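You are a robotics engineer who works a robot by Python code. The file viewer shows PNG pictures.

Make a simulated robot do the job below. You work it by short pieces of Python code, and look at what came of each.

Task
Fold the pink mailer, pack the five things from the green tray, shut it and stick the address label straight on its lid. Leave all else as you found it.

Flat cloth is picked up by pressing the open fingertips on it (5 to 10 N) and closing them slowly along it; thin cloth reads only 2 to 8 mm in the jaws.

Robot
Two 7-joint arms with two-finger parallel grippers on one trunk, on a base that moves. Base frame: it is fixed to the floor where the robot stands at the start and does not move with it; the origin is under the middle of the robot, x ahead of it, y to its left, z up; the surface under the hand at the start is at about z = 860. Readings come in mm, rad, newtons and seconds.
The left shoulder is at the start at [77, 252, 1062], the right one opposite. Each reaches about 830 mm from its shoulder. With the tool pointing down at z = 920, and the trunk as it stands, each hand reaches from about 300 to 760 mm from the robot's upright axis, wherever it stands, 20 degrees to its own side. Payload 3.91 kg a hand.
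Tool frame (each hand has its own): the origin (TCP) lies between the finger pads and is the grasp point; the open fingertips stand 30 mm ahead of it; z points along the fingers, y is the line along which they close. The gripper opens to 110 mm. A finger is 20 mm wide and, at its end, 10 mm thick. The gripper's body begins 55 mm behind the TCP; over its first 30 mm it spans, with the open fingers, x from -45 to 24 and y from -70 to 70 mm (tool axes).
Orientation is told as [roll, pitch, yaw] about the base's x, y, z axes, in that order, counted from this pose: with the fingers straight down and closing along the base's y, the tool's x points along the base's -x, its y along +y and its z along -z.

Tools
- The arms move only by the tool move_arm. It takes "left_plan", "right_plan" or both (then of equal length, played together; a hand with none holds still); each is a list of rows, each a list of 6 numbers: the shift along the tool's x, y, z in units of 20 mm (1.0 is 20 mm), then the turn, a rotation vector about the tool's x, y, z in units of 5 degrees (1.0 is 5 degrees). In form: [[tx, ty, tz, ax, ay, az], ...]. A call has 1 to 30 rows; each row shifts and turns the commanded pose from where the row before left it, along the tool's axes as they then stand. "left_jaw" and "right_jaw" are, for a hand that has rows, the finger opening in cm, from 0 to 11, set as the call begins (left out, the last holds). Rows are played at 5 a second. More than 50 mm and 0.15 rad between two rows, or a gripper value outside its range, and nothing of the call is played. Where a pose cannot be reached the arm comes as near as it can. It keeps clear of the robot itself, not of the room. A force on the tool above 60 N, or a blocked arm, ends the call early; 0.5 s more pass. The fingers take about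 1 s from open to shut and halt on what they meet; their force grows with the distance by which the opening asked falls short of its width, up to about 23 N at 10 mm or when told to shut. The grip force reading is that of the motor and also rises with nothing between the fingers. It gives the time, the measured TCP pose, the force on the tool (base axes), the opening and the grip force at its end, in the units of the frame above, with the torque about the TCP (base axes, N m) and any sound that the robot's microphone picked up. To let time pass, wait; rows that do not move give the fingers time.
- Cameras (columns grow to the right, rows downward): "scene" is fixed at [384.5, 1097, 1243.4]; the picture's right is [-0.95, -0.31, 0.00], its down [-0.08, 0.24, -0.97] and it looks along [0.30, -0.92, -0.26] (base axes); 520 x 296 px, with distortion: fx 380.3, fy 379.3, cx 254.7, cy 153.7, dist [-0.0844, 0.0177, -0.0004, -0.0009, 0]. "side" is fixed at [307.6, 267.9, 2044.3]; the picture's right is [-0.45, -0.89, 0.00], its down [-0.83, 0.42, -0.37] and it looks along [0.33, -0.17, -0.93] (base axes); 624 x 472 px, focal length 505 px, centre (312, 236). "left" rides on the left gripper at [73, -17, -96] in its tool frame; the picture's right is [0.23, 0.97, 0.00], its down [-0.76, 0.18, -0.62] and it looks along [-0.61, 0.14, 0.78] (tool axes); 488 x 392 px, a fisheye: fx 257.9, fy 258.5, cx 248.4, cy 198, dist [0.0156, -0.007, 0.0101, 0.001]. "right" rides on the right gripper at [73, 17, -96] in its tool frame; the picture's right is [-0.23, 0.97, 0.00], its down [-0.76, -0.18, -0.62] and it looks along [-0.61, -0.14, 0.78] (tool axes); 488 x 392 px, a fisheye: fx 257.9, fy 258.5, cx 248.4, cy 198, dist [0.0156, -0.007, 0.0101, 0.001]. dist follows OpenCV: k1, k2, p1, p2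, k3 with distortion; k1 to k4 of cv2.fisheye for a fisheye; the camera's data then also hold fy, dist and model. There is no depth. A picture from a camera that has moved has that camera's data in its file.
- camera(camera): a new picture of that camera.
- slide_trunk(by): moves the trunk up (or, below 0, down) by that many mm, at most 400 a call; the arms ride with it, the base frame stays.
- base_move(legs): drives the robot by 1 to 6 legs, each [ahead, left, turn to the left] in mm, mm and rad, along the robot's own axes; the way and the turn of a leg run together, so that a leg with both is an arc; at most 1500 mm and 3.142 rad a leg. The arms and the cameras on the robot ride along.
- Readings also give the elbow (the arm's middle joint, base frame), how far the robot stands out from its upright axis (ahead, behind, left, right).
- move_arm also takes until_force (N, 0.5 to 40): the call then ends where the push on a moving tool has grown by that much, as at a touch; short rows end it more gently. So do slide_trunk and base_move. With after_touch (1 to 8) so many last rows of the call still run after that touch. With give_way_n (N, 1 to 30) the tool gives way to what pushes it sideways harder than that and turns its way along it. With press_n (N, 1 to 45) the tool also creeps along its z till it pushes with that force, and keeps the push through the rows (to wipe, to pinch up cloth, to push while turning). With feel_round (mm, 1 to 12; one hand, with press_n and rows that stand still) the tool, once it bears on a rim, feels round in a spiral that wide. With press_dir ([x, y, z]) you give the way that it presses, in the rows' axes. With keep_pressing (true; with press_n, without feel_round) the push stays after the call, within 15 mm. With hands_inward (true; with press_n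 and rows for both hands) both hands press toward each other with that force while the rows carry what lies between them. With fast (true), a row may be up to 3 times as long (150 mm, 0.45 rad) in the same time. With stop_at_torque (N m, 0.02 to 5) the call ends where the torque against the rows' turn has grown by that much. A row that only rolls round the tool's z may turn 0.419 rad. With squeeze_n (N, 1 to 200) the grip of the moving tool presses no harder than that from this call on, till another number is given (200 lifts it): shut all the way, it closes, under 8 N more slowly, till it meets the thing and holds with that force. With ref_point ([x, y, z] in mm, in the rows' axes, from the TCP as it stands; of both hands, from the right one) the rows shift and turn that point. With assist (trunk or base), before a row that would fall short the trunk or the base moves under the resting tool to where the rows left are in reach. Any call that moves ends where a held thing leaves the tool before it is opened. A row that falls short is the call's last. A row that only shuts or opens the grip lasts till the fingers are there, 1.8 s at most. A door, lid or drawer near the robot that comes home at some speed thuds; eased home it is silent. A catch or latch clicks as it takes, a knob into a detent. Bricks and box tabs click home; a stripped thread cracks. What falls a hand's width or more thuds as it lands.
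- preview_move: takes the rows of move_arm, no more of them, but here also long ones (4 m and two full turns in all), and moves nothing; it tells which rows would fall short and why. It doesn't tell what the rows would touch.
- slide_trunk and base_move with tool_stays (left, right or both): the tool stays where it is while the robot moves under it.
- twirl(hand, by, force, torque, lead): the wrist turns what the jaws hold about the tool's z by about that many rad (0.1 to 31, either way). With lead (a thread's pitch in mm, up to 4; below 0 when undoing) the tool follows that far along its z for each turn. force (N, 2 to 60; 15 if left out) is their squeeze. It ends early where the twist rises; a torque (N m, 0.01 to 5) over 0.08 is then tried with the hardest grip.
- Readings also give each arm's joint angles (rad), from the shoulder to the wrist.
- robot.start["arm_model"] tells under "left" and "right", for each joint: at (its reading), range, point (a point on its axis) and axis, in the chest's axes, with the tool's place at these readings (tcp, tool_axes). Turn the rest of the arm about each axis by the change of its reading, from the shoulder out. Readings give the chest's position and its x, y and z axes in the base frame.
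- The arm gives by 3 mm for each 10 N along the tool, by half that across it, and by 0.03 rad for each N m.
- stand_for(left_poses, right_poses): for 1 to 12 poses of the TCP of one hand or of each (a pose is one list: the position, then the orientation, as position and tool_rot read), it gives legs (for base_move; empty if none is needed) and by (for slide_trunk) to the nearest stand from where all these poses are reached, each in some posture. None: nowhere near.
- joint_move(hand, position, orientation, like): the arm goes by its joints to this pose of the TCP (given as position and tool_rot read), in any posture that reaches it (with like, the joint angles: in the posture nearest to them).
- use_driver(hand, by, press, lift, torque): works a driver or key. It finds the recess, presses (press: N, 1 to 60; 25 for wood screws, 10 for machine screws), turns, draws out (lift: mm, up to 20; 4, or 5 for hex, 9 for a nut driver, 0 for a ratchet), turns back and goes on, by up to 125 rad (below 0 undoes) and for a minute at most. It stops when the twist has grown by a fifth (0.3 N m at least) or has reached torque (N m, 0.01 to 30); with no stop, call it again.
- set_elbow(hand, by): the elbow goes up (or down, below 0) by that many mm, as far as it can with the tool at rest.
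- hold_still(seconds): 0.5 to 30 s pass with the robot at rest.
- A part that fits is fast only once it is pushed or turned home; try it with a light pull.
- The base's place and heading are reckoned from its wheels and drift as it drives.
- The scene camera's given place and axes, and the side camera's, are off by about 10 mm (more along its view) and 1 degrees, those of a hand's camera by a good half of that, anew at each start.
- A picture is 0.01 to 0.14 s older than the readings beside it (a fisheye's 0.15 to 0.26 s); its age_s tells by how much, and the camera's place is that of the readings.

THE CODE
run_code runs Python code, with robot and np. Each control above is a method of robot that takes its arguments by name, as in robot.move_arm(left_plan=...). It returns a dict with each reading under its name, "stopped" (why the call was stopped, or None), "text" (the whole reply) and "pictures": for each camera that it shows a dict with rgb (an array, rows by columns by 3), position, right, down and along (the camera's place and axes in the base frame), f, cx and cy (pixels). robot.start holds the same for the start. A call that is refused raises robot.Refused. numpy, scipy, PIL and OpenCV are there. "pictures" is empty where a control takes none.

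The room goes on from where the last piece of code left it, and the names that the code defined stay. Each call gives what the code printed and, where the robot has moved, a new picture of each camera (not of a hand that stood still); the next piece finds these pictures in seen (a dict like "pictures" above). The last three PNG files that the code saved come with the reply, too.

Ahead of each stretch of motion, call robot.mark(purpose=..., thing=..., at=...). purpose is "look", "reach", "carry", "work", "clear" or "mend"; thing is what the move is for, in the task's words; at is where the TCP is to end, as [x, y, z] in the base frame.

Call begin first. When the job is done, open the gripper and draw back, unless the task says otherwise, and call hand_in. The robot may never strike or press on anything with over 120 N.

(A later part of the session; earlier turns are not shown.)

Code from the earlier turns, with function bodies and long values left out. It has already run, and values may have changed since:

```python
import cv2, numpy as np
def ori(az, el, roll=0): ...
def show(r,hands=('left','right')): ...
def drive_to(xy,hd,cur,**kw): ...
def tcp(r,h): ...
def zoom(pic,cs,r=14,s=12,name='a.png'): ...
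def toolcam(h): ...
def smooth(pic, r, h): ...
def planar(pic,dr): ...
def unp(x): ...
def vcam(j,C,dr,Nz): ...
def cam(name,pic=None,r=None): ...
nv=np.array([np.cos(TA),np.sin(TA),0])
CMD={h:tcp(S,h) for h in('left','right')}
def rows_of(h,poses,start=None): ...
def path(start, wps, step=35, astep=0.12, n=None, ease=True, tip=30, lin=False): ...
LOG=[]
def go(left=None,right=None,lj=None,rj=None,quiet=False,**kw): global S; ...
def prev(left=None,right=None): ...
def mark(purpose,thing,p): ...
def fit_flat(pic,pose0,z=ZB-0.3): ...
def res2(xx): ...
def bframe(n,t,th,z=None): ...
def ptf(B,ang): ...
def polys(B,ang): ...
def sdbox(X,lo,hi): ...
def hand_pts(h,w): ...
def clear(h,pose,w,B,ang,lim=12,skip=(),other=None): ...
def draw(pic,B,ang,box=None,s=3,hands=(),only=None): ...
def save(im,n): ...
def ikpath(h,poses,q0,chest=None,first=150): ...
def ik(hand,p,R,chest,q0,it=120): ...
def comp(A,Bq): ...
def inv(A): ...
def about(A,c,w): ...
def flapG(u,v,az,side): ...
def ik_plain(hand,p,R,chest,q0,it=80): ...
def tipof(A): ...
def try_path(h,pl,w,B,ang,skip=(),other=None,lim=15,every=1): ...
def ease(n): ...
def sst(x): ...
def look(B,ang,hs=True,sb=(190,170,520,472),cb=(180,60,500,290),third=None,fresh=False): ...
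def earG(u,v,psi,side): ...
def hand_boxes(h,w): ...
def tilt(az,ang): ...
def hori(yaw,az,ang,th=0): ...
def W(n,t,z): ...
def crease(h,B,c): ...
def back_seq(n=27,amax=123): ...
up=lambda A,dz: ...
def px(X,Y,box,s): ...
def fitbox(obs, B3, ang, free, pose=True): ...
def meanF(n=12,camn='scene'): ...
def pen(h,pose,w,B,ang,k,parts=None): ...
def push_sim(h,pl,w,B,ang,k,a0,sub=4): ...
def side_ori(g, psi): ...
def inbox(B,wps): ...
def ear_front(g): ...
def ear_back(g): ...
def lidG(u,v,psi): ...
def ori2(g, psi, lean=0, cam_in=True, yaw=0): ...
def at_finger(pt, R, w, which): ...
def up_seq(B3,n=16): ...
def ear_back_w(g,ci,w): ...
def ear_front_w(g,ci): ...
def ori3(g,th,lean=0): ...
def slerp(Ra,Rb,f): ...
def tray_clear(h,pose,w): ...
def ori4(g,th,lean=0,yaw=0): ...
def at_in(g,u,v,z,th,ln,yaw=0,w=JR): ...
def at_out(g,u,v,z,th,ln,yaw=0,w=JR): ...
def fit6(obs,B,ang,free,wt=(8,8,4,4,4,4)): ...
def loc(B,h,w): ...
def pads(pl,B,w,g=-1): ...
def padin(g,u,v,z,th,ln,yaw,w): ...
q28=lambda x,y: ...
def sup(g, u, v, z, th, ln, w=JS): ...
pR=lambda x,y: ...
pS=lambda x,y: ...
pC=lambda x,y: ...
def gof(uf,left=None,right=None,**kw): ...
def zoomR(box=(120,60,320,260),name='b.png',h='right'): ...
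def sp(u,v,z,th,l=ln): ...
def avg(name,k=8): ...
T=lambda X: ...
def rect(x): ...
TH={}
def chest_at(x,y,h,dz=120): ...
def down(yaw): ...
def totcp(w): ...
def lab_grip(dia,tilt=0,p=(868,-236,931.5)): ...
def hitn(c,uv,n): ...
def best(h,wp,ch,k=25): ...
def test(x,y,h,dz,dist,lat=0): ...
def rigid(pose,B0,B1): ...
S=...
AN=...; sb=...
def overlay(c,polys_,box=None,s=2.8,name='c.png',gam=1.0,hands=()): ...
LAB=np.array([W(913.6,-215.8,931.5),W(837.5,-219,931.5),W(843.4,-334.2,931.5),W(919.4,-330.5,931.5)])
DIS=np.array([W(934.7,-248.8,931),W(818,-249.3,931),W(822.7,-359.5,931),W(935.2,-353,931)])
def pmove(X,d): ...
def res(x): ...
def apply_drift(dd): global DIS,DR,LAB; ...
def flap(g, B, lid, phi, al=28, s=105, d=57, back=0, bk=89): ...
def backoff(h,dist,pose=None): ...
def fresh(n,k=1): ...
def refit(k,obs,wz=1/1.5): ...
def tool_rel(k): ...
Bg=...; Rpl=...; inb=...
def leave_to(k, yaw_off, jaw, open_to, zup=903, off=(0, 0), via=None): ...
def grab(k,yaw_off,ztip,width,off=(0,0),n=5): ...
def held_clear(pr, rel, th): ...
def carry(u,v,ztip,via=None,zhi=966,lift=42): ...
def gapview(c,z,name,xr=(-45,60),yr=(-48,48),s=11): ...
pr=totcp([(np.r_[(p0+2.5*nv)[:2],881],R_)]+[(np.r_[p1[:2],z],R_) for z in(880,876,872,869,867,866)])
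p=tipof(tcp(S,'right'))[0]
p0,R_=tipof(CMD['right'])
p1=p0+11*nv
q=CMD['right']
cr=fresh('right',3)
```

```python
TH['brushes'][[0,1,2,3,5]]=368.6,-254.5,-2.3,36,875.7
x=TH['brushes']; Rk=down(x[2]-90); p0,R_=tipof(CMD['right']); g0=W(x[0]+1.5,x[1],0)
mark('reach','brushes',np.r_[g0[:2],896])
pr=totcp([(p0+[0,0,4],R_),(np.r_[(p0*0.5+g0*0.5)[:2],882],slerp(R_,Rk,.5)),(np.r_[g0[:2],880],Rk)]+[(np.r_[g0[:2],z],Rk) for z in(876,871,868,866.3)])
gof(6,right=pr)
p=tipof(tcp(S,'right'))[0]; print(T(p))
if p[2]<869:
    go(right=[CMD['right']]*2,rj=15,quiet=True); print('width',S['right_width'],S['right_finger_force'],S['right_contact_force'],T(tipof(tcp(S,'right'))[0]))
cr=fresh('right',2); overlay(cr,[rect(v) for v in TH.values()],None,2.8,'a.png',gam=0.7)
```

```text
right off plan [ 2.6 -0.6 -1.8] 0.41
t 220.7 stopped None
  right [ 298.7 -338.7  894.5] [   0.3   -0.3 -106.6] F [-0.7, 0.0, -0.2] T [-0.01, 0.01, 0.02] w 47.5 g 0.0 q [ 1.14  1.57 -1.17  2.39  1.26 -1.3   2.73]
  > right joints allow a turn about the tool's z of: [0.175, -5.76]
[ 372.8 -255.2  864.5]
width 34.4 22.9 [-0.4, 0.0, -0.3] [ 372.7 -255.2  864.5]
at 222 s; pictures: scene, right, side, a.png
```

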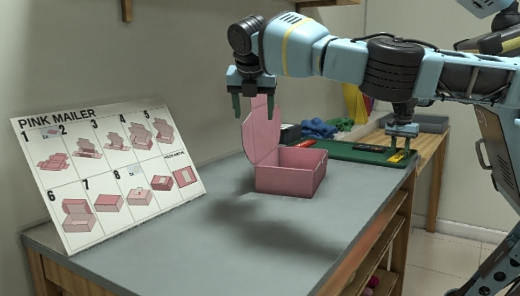

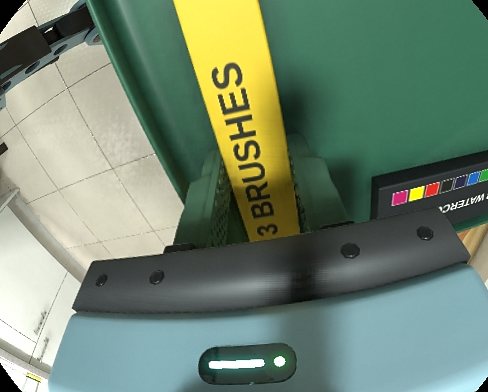

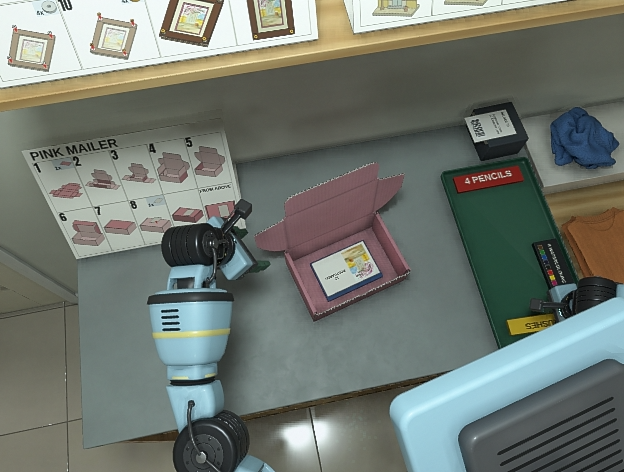

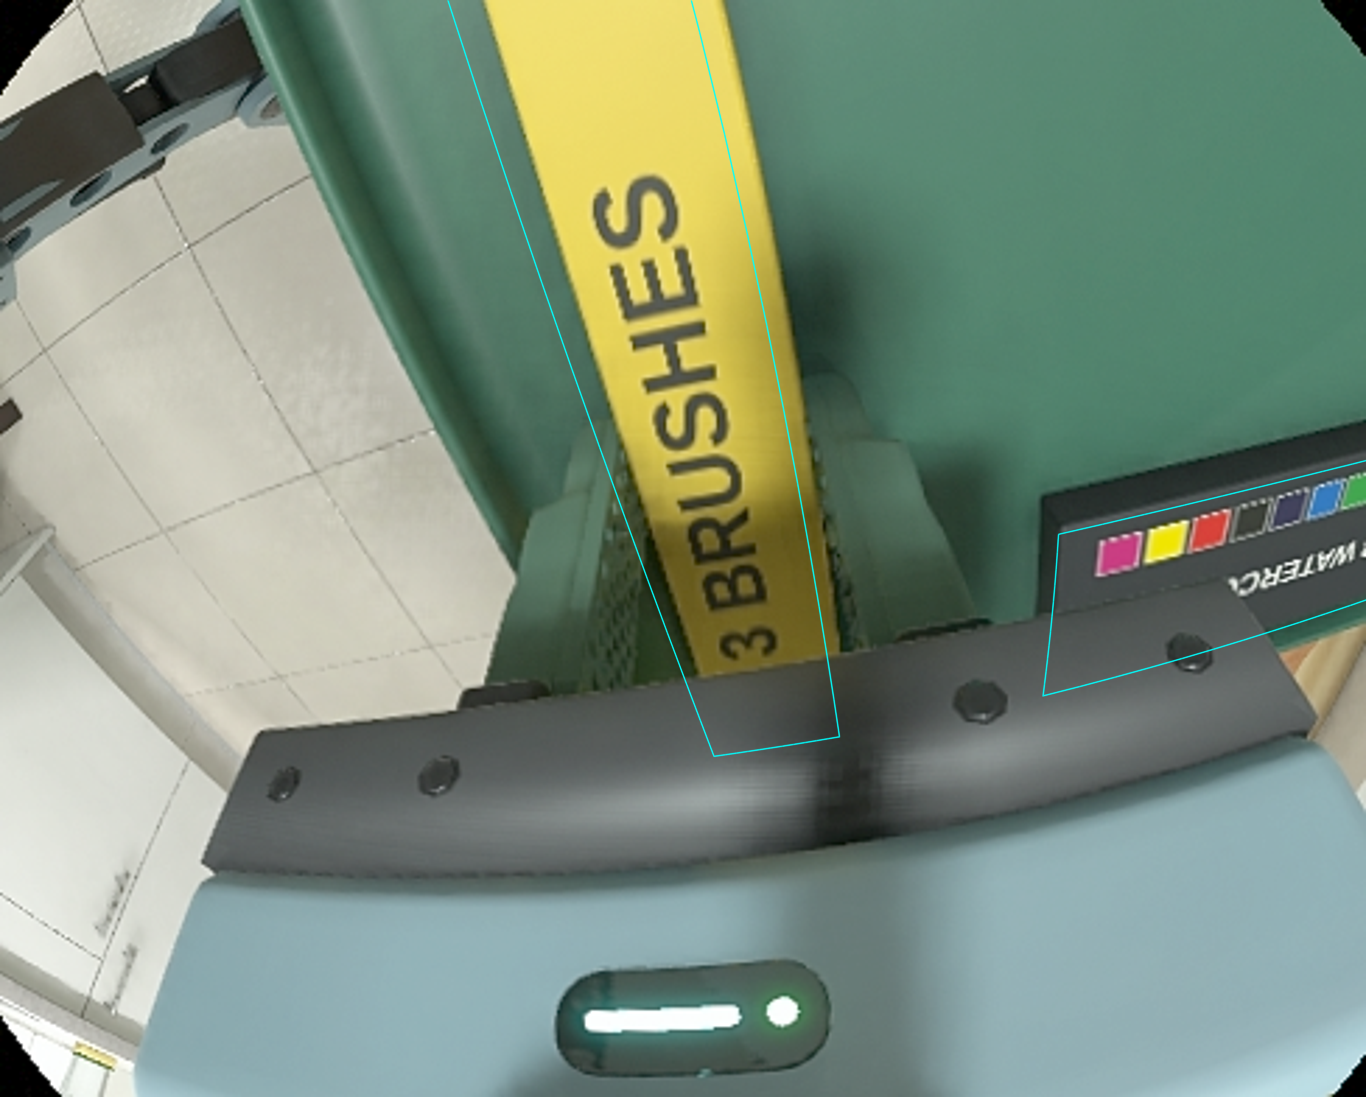

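```python
CMD['right']=tcp(S,'right'); rel=tool_rel('brushes'); rel[:,1]-=rel[:,1].mean()
pr=carry(-31,-1,882.0,via=inb(-85,-215,112),lift=50)
try_path('right',pr,36,Bg,AN,every=2,lim=12); print(held_clear(pr,rel,12))
r=prev(right=pr)
if 'every row' in r['text'] and min(a for a,_ in held_clear(pr,rel,12))>7:
    mark('carry','brushes',pr[-1][0]); go(right=pr); print(tipof(tcp(S,'right'))[0].round(1)); loc(Bg,'right',35)
    LASTTHING='brushes'
    cr=fresh('right',2); save(draw(cr,Bg,AN,None,2.8),'a.png'); save(draw(fresh('left',3),Bg,AN,(170,0,430,170),5),'b.png')
```

```text
0 [ 373. -255.  877.] [ 1.1  1.6 -1.1  2.4  1.3 -1.3  2.7] 0.0 0.11 []
2 [ 374. -254.  919.] [ 1.2  1.6 -1.   2.4  1.4 -1.4  2.7] 0.0 0.08 []
4 [ 399. -233.  940.] [ 1.3  1.5 -1.   2.4  1.5 -1.6  2.7] 0.0 0.14 []
6 [ 446. -190.  956.] [ 1.6  1.3 -1.2  2.2  1.5 -1.7  2.7] 0.0 0.3 []
8 [ 500. -134.  966.] [ 1.9  1.1 -1.5  2.   1.5 -1.6  2.6] 0.0 0.36 []
10 [543. -78. 972.] [ 2.   0.8 -1.6  1.8  1.6 -1.6  2.6] 0.0 0.42 []
12 [560. -27. 973.] [ 2.   0.7 -1.7  1.6  1.6 -1.5  2.6] 0.0 0.45 []
14 [564.  33. 973.] [ 2.   0.5 -1.7  1.5  1.7 -1.5  2.6] 0.0 0.42 []
16 [562.  98. 971.] [ 2.   0.3 -1.7  1.3  1.7 -1.5  2.6] 0.0 0.41 []
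18 [558. 153. 968.] [ 2.   0.2 -1.7  1.2  1.7 -1.5  2.6] 0.0 0.43 []
20 [556. 175. 919.] [ 1.9  0.1 -1.7  1.1  1.6 -1.5  2.6] 0.0 0.44 []
22 [556. 175. 886.] [ 1.8  0.1 -1.6  1.   1.5 -1.5  2.5] 0.0 0.46 []
23 [556. 175. 882.] [ 1.8  0.1 -1.6  1.   1.5 -1.5  2.5] 0.0 0.46 []
[(252, 'outR'), (252, 'efR'), (251, 'efR'), (241, 'efR'), (221, 'efR'), (194, 'efR'), (162, 'front'), (127, 'outR'), (93, 'outR'), (63, 'outR'), (41, 'outR'), (31, 'outR'), (31, 'front'), (31, 'front'), (30, 'inR'), (30, 'inR'), (29, 'inR'), (27, 'inR'), (26, 'inR'), (18, 'inR'), (17, 'inR'), (17, 'inR'), (17, 'inR'), (17, 'inR')]
every row is in reach
right off plan [ 2.6 -1.7 -1.6] 0.37
t 226.8 stopped None
  right [583.6  31.2 910.4] [  0.3   0.  -90. ] F [0.0, -0.1, -0.7] T [-0.04, -0.02, 0.03] w 34.4 g 22.8 q [ 1.64  0.06 -1.3   1.02  1.18 -1.62  2.5 ]
  > right joints allow a turn about the tool's z of: [0.524, -5.411]
[583.7  31.2 880.4]
right tip [-28.8  -3.3  19.1] pads [-46.3  -3.2  19. ] [-11.3  -3.3  19.2] z [ 0. -0. -1.]
at 227 s; pictures: scene, right, side, a.png, b.png
```

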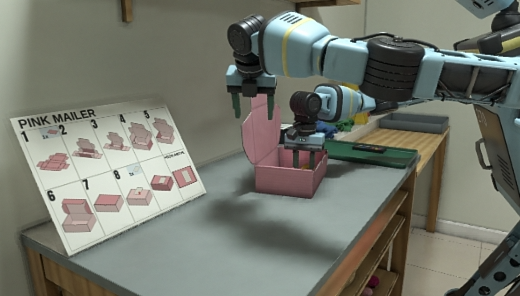

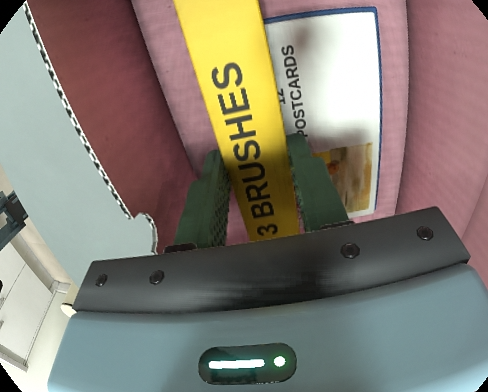

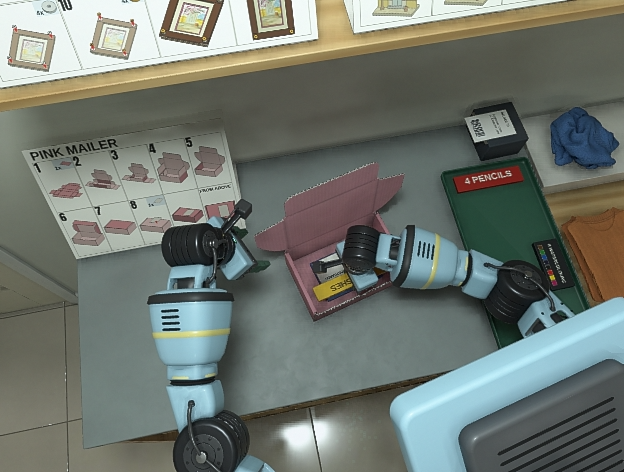

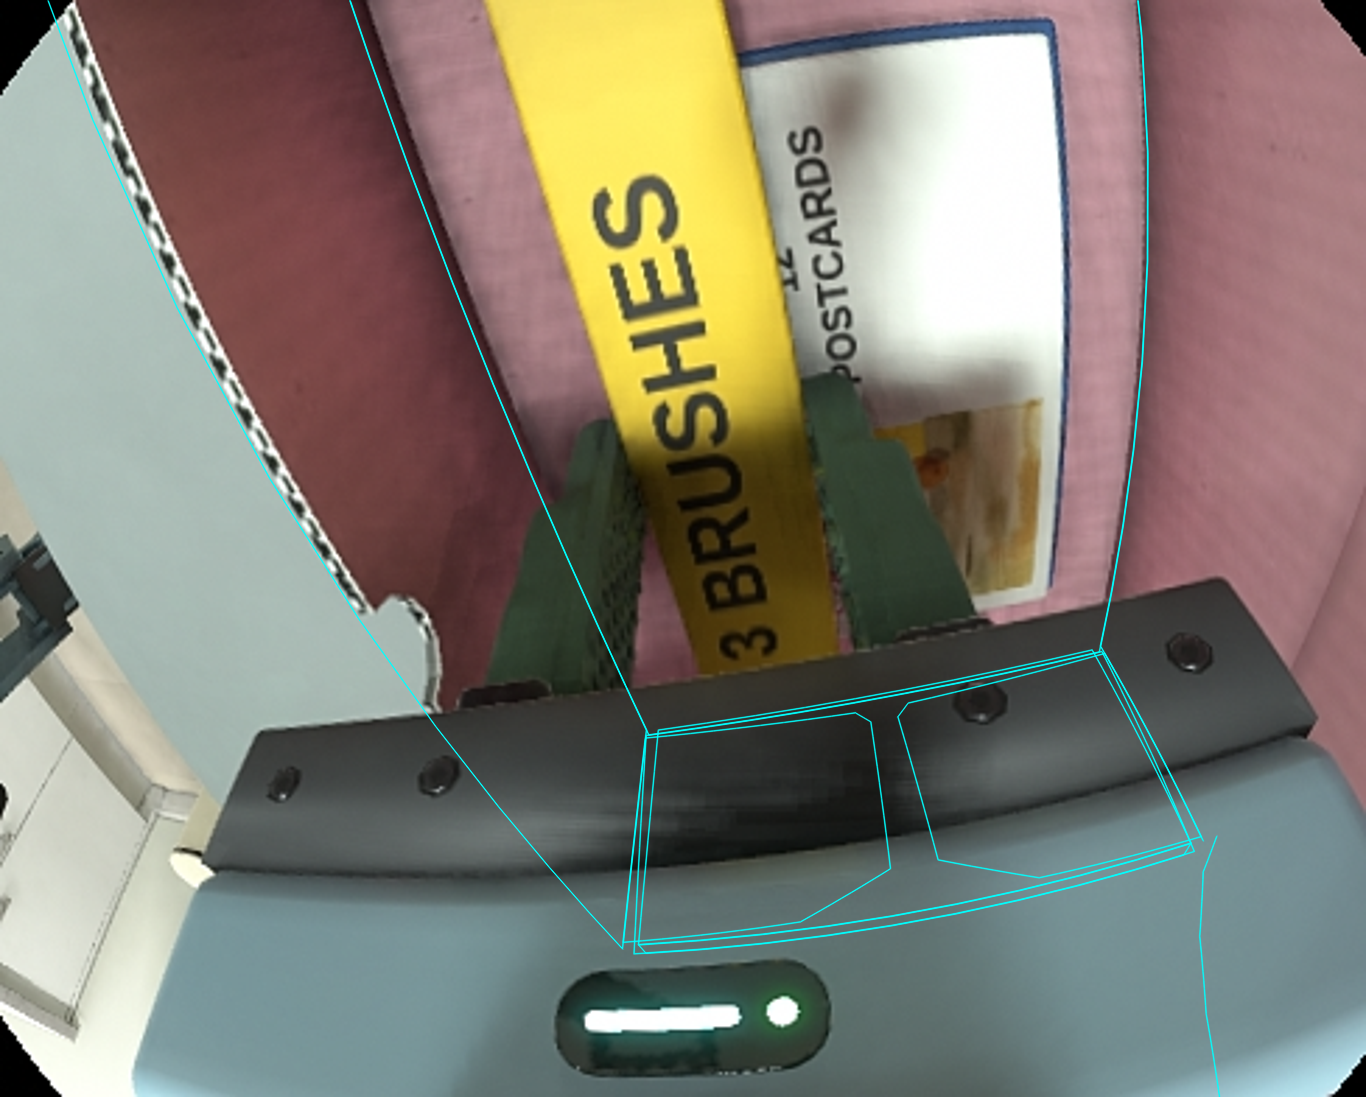

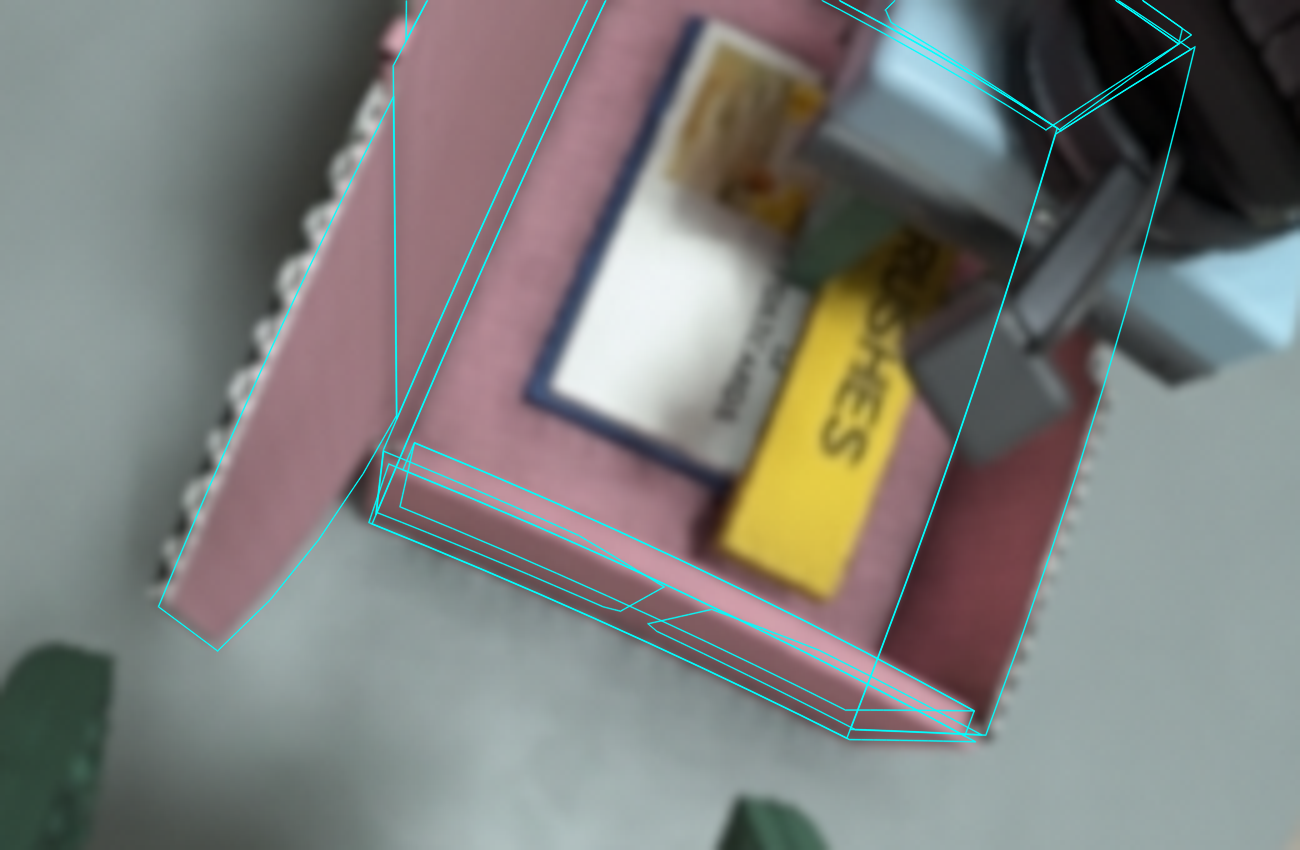

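```python
go(right=[(CMD['right'][0]+Bg[1]@[-2,1.5,-1],CMD['right'][1]),(CMD['right'][0]+Bg[1]@[-2.5,2,-2.8],CMD['right'][1])],quiet=True); print(tipof(tcp(S,'right'))[0].round(1),S['right_contact_force']); loc(Bg,'right',35)
del TH['brushes']
x=TH['pencils']; Rk=down(x[2]-90)
for z in (900,866):
    prev(right=totcp([(tipof(CMD['right'])[0]+[0,0,90],Rpl),(W(700,-150,950),Rk),(W(x[0]-3,x[1],z),Rk)]))
for dz in (120,90,70,50):
    print(dz,[(lambda o:(round(o[1]+o[2]),round(float(o[0][3]),2)))(ik('right',*totcp([(W(x[0]-2,x[1],z),Rk)])[0],chest_at(*S['robot x, y, heading'],dz),[2,.5,-1.5,.6,1.5,-1.5,1.9])) for z in(865,905,940)])
```

```text
[582.   33.7 882. ] [0.7, -0.6, 4.6]
right tip [-30.5  -0.8  20.7] pads [-48.   -0.8  20.6] [-13.   -0.9  20.8] z [ 0.01 -0.01 -1.  ]
right hand would fall short: row 3 (row 3: the arm is stretched; short by 19.0 mm and 0.0 rad; the last pose is in reach with the trunk moved by -50.0 mm; with assist the robot looks for a place from which the rows are in reach)
right hand would fall short: row 3 (row 3: the arm is stretched; short by 28.0 mm and 0.0 rad; the last pose is in reach with the trunk moved by -50.0 mm; with assist the robot looks for a place from which the rows are in reach)
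120 [(24, 0.13), (19, 0.1), (16, 0.1)]
90 [(12, 0.14), (8, 0.12), (8, 0.11)]
70 [(5, 0.26), (2, 0.18), (3, 0.26)]
50 [(0, 0.37), (0, 0.38), (0, 0.33)]
at 227 s; pictures: scene, side
```

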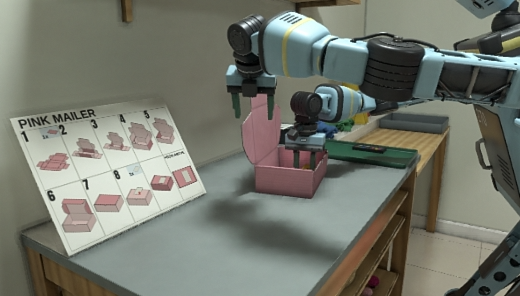

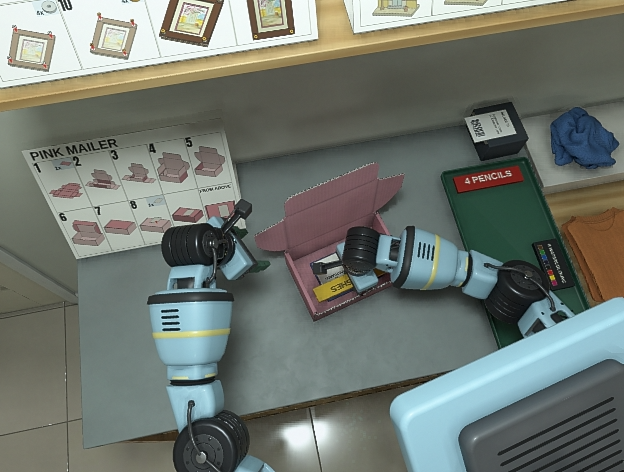

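```python
p0,R_=tipof(CMD['right']); top=np.r_[p0[:2],964]
a=[(CMD['right'][0]+[0,0,1],R_)]+path((CMD['right'][0]+[0,0,1],R_),[(top,R_)],n=5)
b=path(a[-1],[(inb(-25,-175,120),slerp(R_,Rk,0.4)),(W(712,x[1],985),Rk)],step=40,astep=0.125)
r=prev(right=a+b)
if 'every row' in r['text']:
    mark('clear','brushes',a[-1][0]); go(right=a,rj=45,quiet=True); print(S['right_contact_force'],S['stopped'])
    mark('reach','pencils',W(x[0],x[1],895)); go(right=b,rj=57,quiet=True)
    S=robot.slide_trunk(by=-80,tool_stays='left'); LOG.append(S); show(S)
    for h in CMD: CMD[h]=tcp(S,h)
    print(S['trunk travel left (down, up)'],S['chest position'])
    b=path(CMD['right'],[(W(x[0]-3,x[1],894),Rk)],n=4,ease=False)
    r=prev(right=b)
    if 'every row' in r['text']: go(right=b)
    cr=fresh('right',3); overlay(cr,[rect(v) for v in TH.values()]+[LAB,DIS],None,2.8,'a.png',gam=0.7); gapview(cr,874,'b.png',xr=(-45,95),yr=(-60,50),s=8)
    save(draw(fresh('side',3),Bg,AN,sb,6),'c.png')
```

```text
every row is in reach
[-0.1, -0.3, 0.0] None
t 234.7 stopped None
  left [ 669.4  236.7 1116.3] [-2.5 28.1 99.3] F [0.0, -0.6, 0.4] T [0.02, -0.02, 0.0] w 69.9 g 0.0 q [ 2.28  0.44 -1.29  0.86 -1.29  1.64 -0.9 ]
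  right [ 631.9 -408.2  936.2] [   0.1    0.  -103.9] F [0.1, -0.3, -0.4] T [0.0, 0.0, 0.02] w 57.5 g 0.0 q [ 1.68  0.64 -0.5   1.01  0.8  -2.    1.84]
[-365.0, 149.0] [56.0, 40.9, 1111.2]
every row is in reach
right off plan [-1.8  0.7 -0.9] 0.43
t 236.0 stopped None
  right [ 670.9 -415.9  923.1] [  -0.3    0.2 -103.5] F [0.9, -0.4, -0.5] T [-0.01, 0.0, -0.03] w 57.5 g 0.1 q [ 1.86  0.52 -0.58  0.59  0.71 -1.83  1.67]
  > right joints allow a turn about the tool's z of: [1.396, -4.712]
at 236 s; pictures: scene, right, side, a.png, b.png, c.png
```

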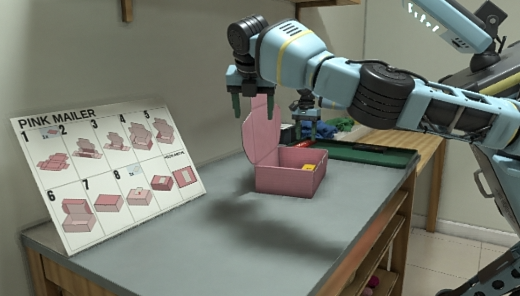

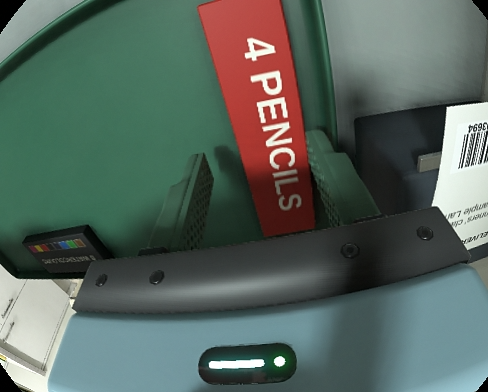

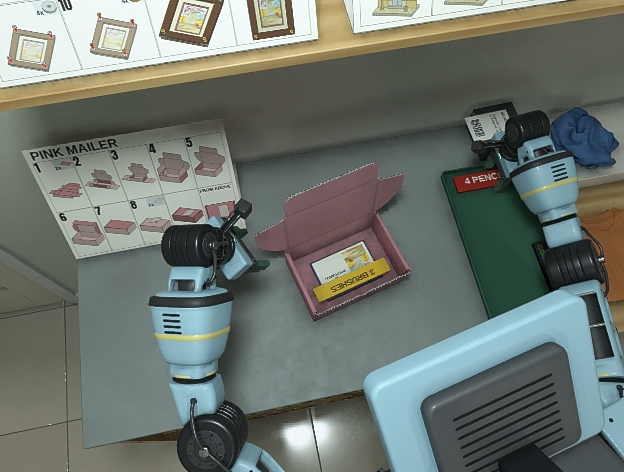

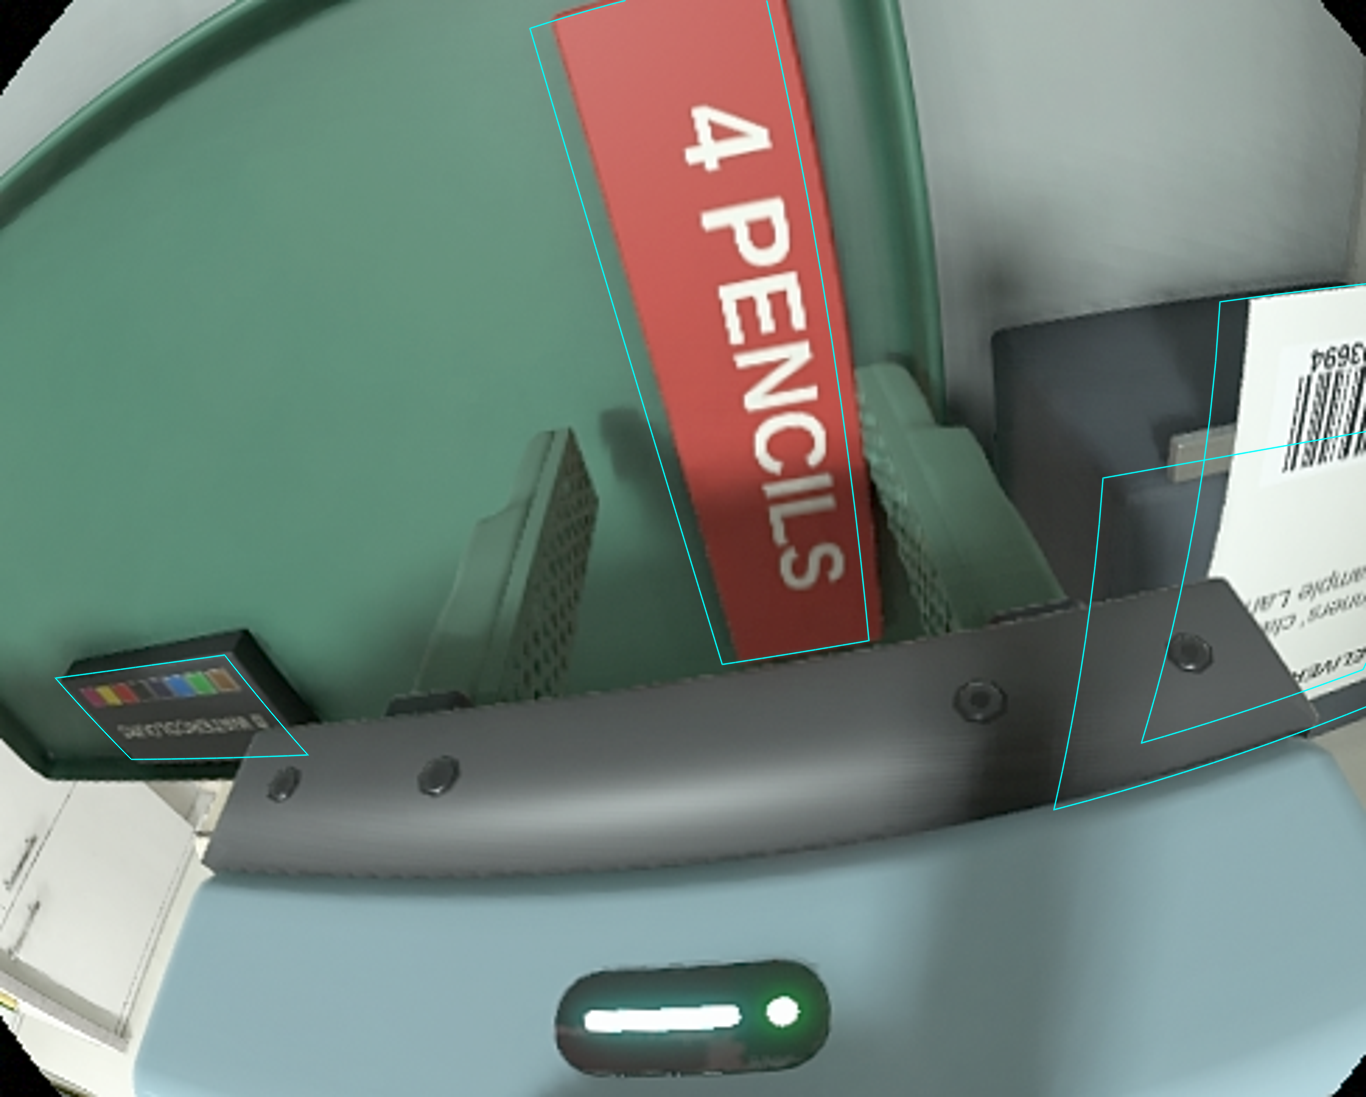

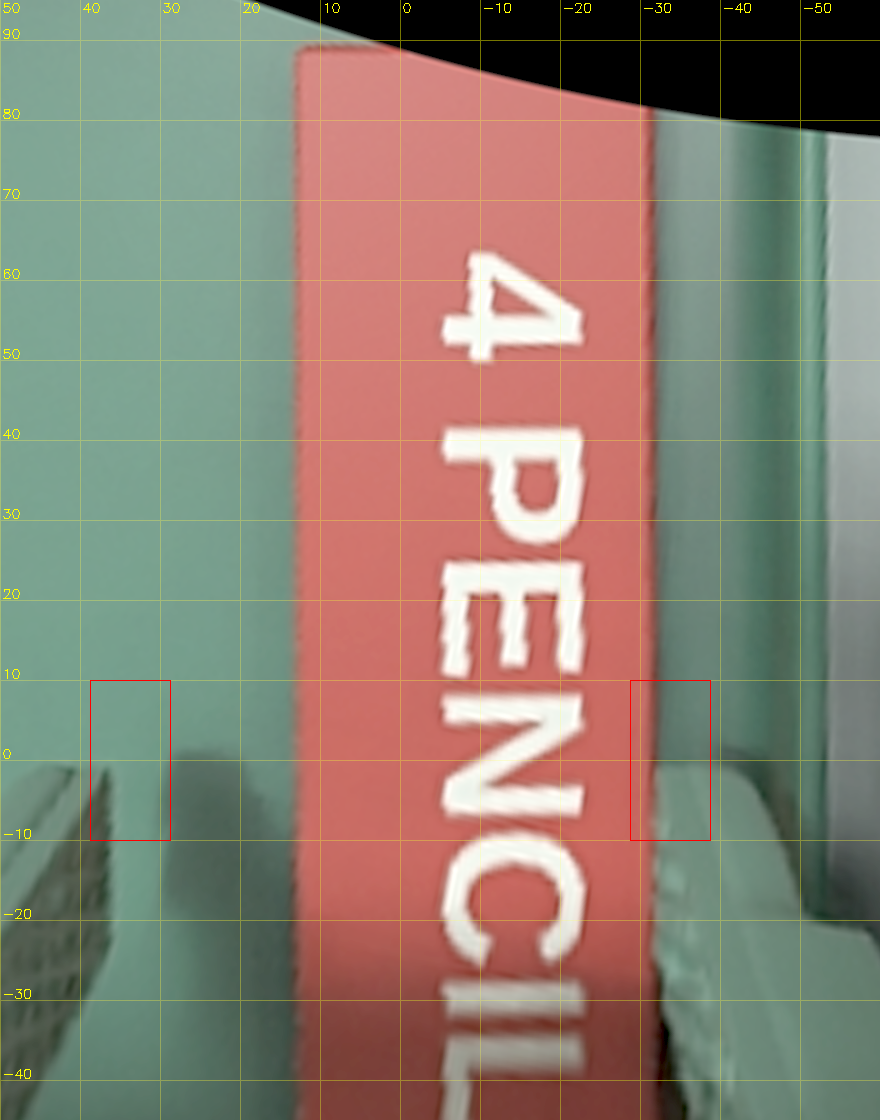

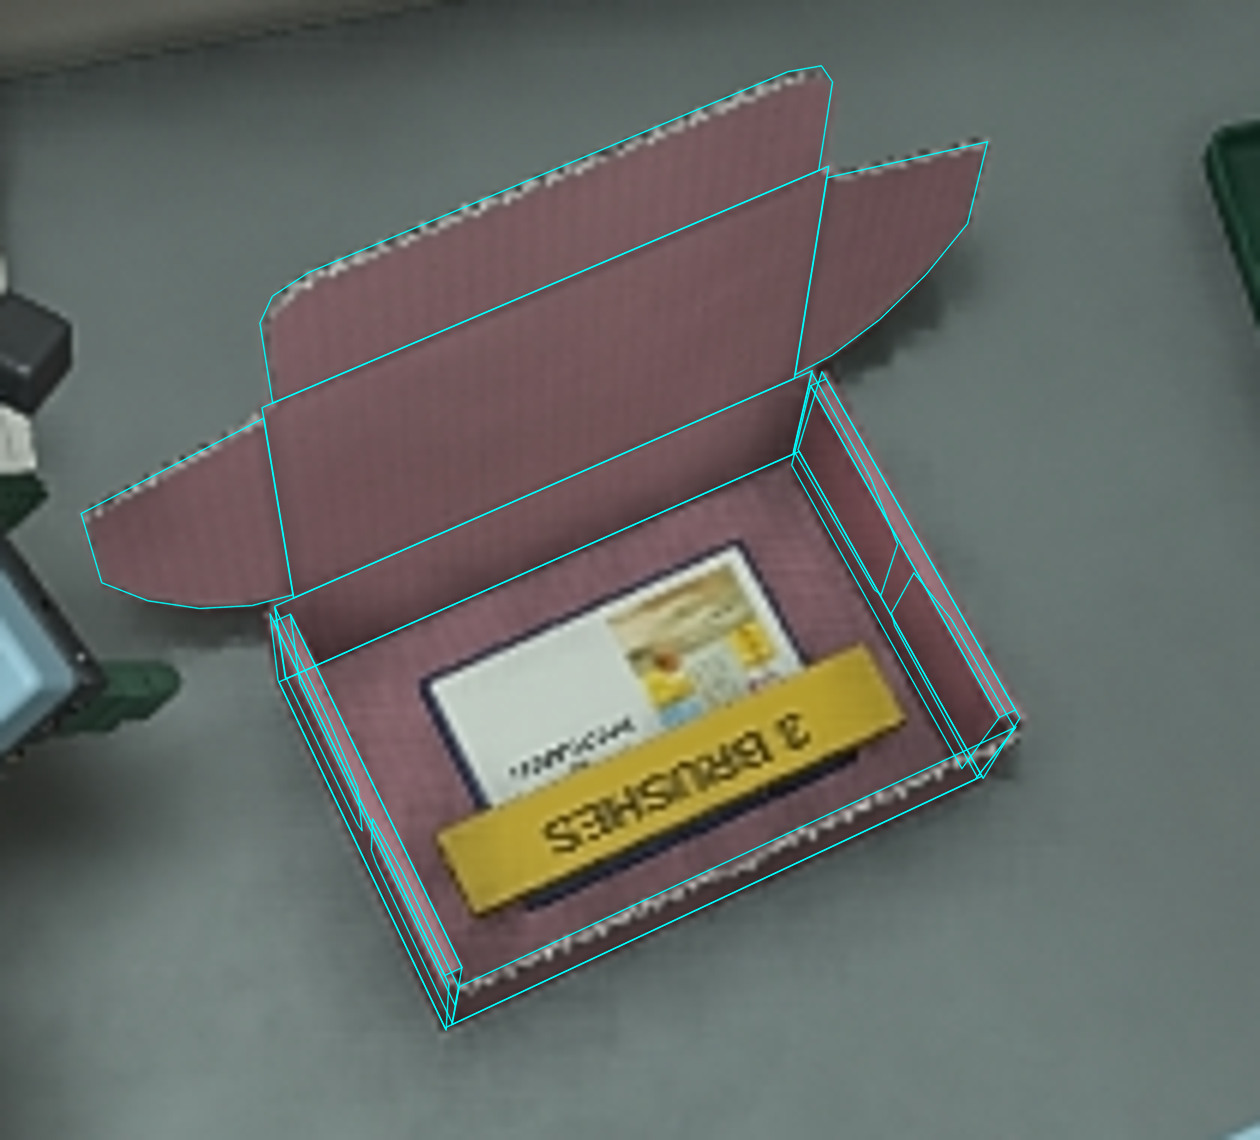

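```python
CRP=cr
p0,R_=tipof(CMD['right']); p1=p0+4.2*nv
pr=totcp([(np.r_[(p0+2.5*nv)[:2],890],R_)]+[(np.r_[p1[:2],z],R_) for z in(885,880,876,872,869,866.5,865.5)])
gof(5,right=pr)
p=tipof(tcp(S,'right'))[0]; print(T(p))
if p[2]<868:
    go(right=[CMD['right']]*2,rj=25,quiet=True); print('width',S['right_width'],S['right_finger_force'],S['right_contact_force'],T(tipof(tcp(S,'right'))[0]))
cr=fresh('right',3); overlay(cr,[LAB,DIS],None,2.8,'a.png',gam=0.7); gapview(cr,874,'b.png',xr=(-45,95),yr=(-60,50),s=8)
```

```text
right off plan [-1.6  0.5 -0.8] 0.28
t 238.0 stopped None
  right [ 675.1 -417.1  894.7] [  -0.2    0.1 -103.5] F [-1.4, 0.0, 1.5] T [-0.02, -0.07, -0.02] w 57.4 g 0.0 q [ 1.84  0.49 -0.58  0.52  0.7  -1.76  1.65]
  > right joints allow a turn about the tool's z of: [1.396, -4.712]
[ 756.7 -238.7  864.7]
width 44.1 23.1 [0.8, 0.1, 2.9] [ 756.9 -238.8  864.7]
at 239 s; pictures: scene, right, side, a.png, b.png
```

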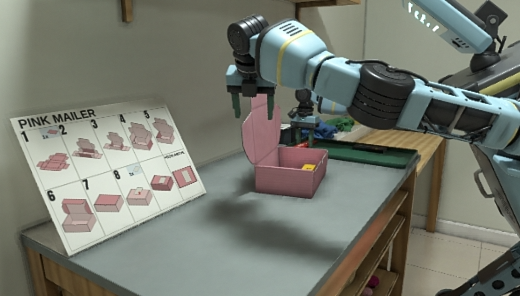

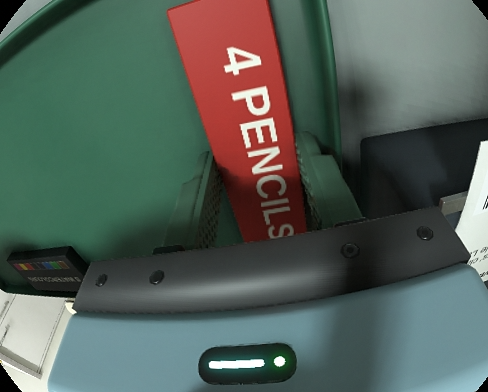

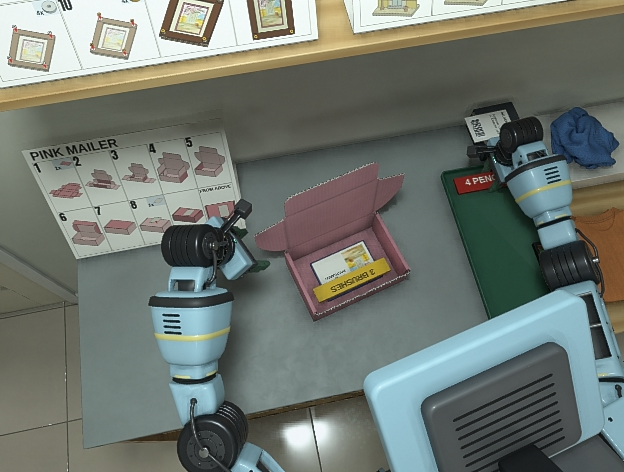

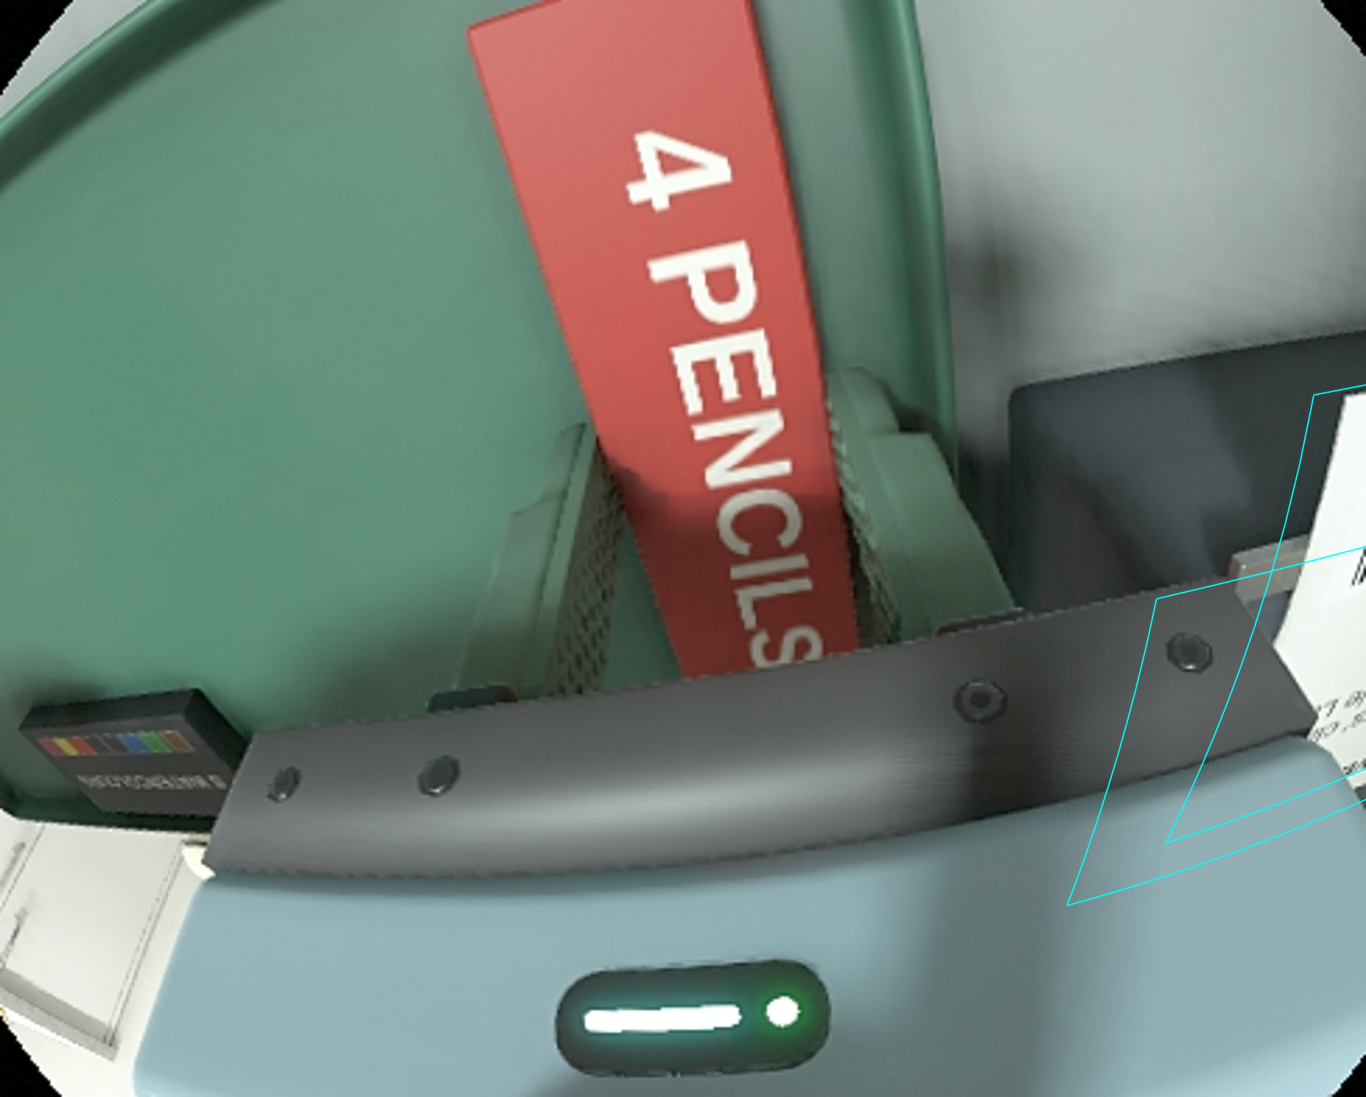

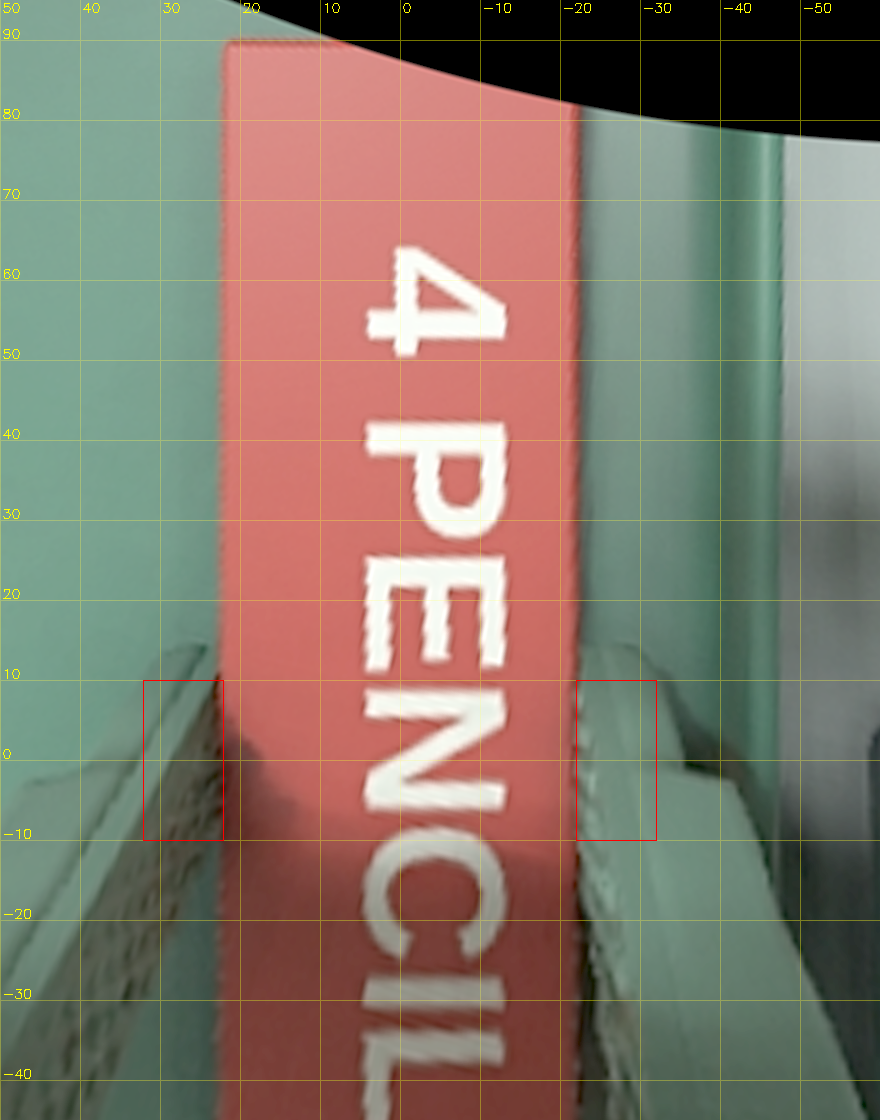

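```python
CRQ=cr; del TH['pencils']
rel=np.array([[90,22.5,-9.3],[-89,22.5,-9.3],[-89,-22.5,-9.3],[90,-22.5,-9.3]])
p0,R_=tipof(CMD['right']); xy=inb(20,-1,0)[:2]
wr=[(p0+[0,0,40]-6*nv,R_),(inb(20,-270,100),slerp(R_,Rpl,0.6)),(inb(8,-150,110),Rpl),(np.r_[inb(14,-16,0)[:2],968],Rpl),(np.r_[inb(18,-1,0)[:2],944],Rpl),(np.r_[xy,910],Rpl)]
pr=path(CMD['right'],wr,step=32,astep=0.12)
try_path('right',pr,45,Bg,AN,every=3,lim=12); hc=held_clear(pr,rel,10); print(hc)
r=prev(right=pr)
if 'every row' in r['text'] and min(a for a,_ in hc)>7:
    mark('carry','pencils',np.r_[xy,911]); go(right=pr); loc(Bg,'right',45)
    LASTTHING='pencils'
    cr=fresh('right',3); save(draw(cr,Bg,AN,None,2.8),'a.png'); gapview(cr,893,'b.png',xr=(-45,110),yr=(-70,90),s=7); save(draw(fresh('left',3),Bg,AN,(170,0,430,170),5),'c.png')
```

```text
0 [ 757. -240.  877.] [ 1.9  0.5 -0.7  0.5  0.8 -1.8  1.7] 0.0 0.25 []
3 [ 738. -221.  927.] [ 2.   0.7 -1.2  0.8  1.3 -1.8  1.9] 0.0 0.24 []
6 [ 698. -135.  952.] [ 2.2  0.7 -1.6  1.1  1.6 -1.7  2.1] 0.0 0.32 []
9 [662. -47. 965.] [ 2.3  0.6 -1.6  1.2  1.7 -1.7  2.3] 0.0 0.35 []
12 [632.  34. 971.] [ 2.3  0.4 -1.7  1.2  1.8 -1.6  2.4] 0.0 0.37 []
15 [611. 124. 970.] [ 2.3  0.2 -1.7  1.1  1.8 -1.6  2.4] 0.0 0.38 [(11, 'lid', 'body')]
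18 [603. 187. 942.] [ 2.2  0.  -1.6  0.8  1.7 -1.6  2.4] 0.0 0.39 [(1, 'lid', 'body')]
20 [605. 188. 910.] [ 2.2  0.  -1.6  0.9  1.7 -1.6  2.4] 0.0 0.41 [(-3, 'lid', 'body')]
[(217, 'dustR'), (206, 'dustR'), (196, 'dustR'), (177, 'dustR'), (151, 'dustR'), (119, 'dustR'), (87, 'dustR'), (58, 'dustR'), (39, 'dustR'), (38, 'dustR'), (26, 'outR'), (28, 'inR'), (29, 'inR'), (29, 'inR'), (29, 'inR'), (28, 'inR'), (27, 'inR'), (27, 'inR'), (22, 'inR'), (22, 'inR'), (22, 'inR')]
every row is in reach
right off plan [-3.3 -2.3 -1.8] 0.14
t 243.5 stopped None
  right [628.7  32.2 938.2] [  0.1   0.1 -89.7] F [-0.1, 0.7, 0.2] T [0.0, 0.0, 0.0] w 44.1 g 22.9 q [ 2.05  0.01 -1.37  0.88  1.41 -1.7   2.44]
  > right joints allow a turn about the tool's z of: [0.524, -5.411]
right tip [16.3 -2.4 46.9] pads [-6.2 -2.4 46.9] [38.8 -2.4 46.9] z [ 0.  0. -1.]
at 243 s; pictures: scene, right, side, a.png, b.png, c.png
```

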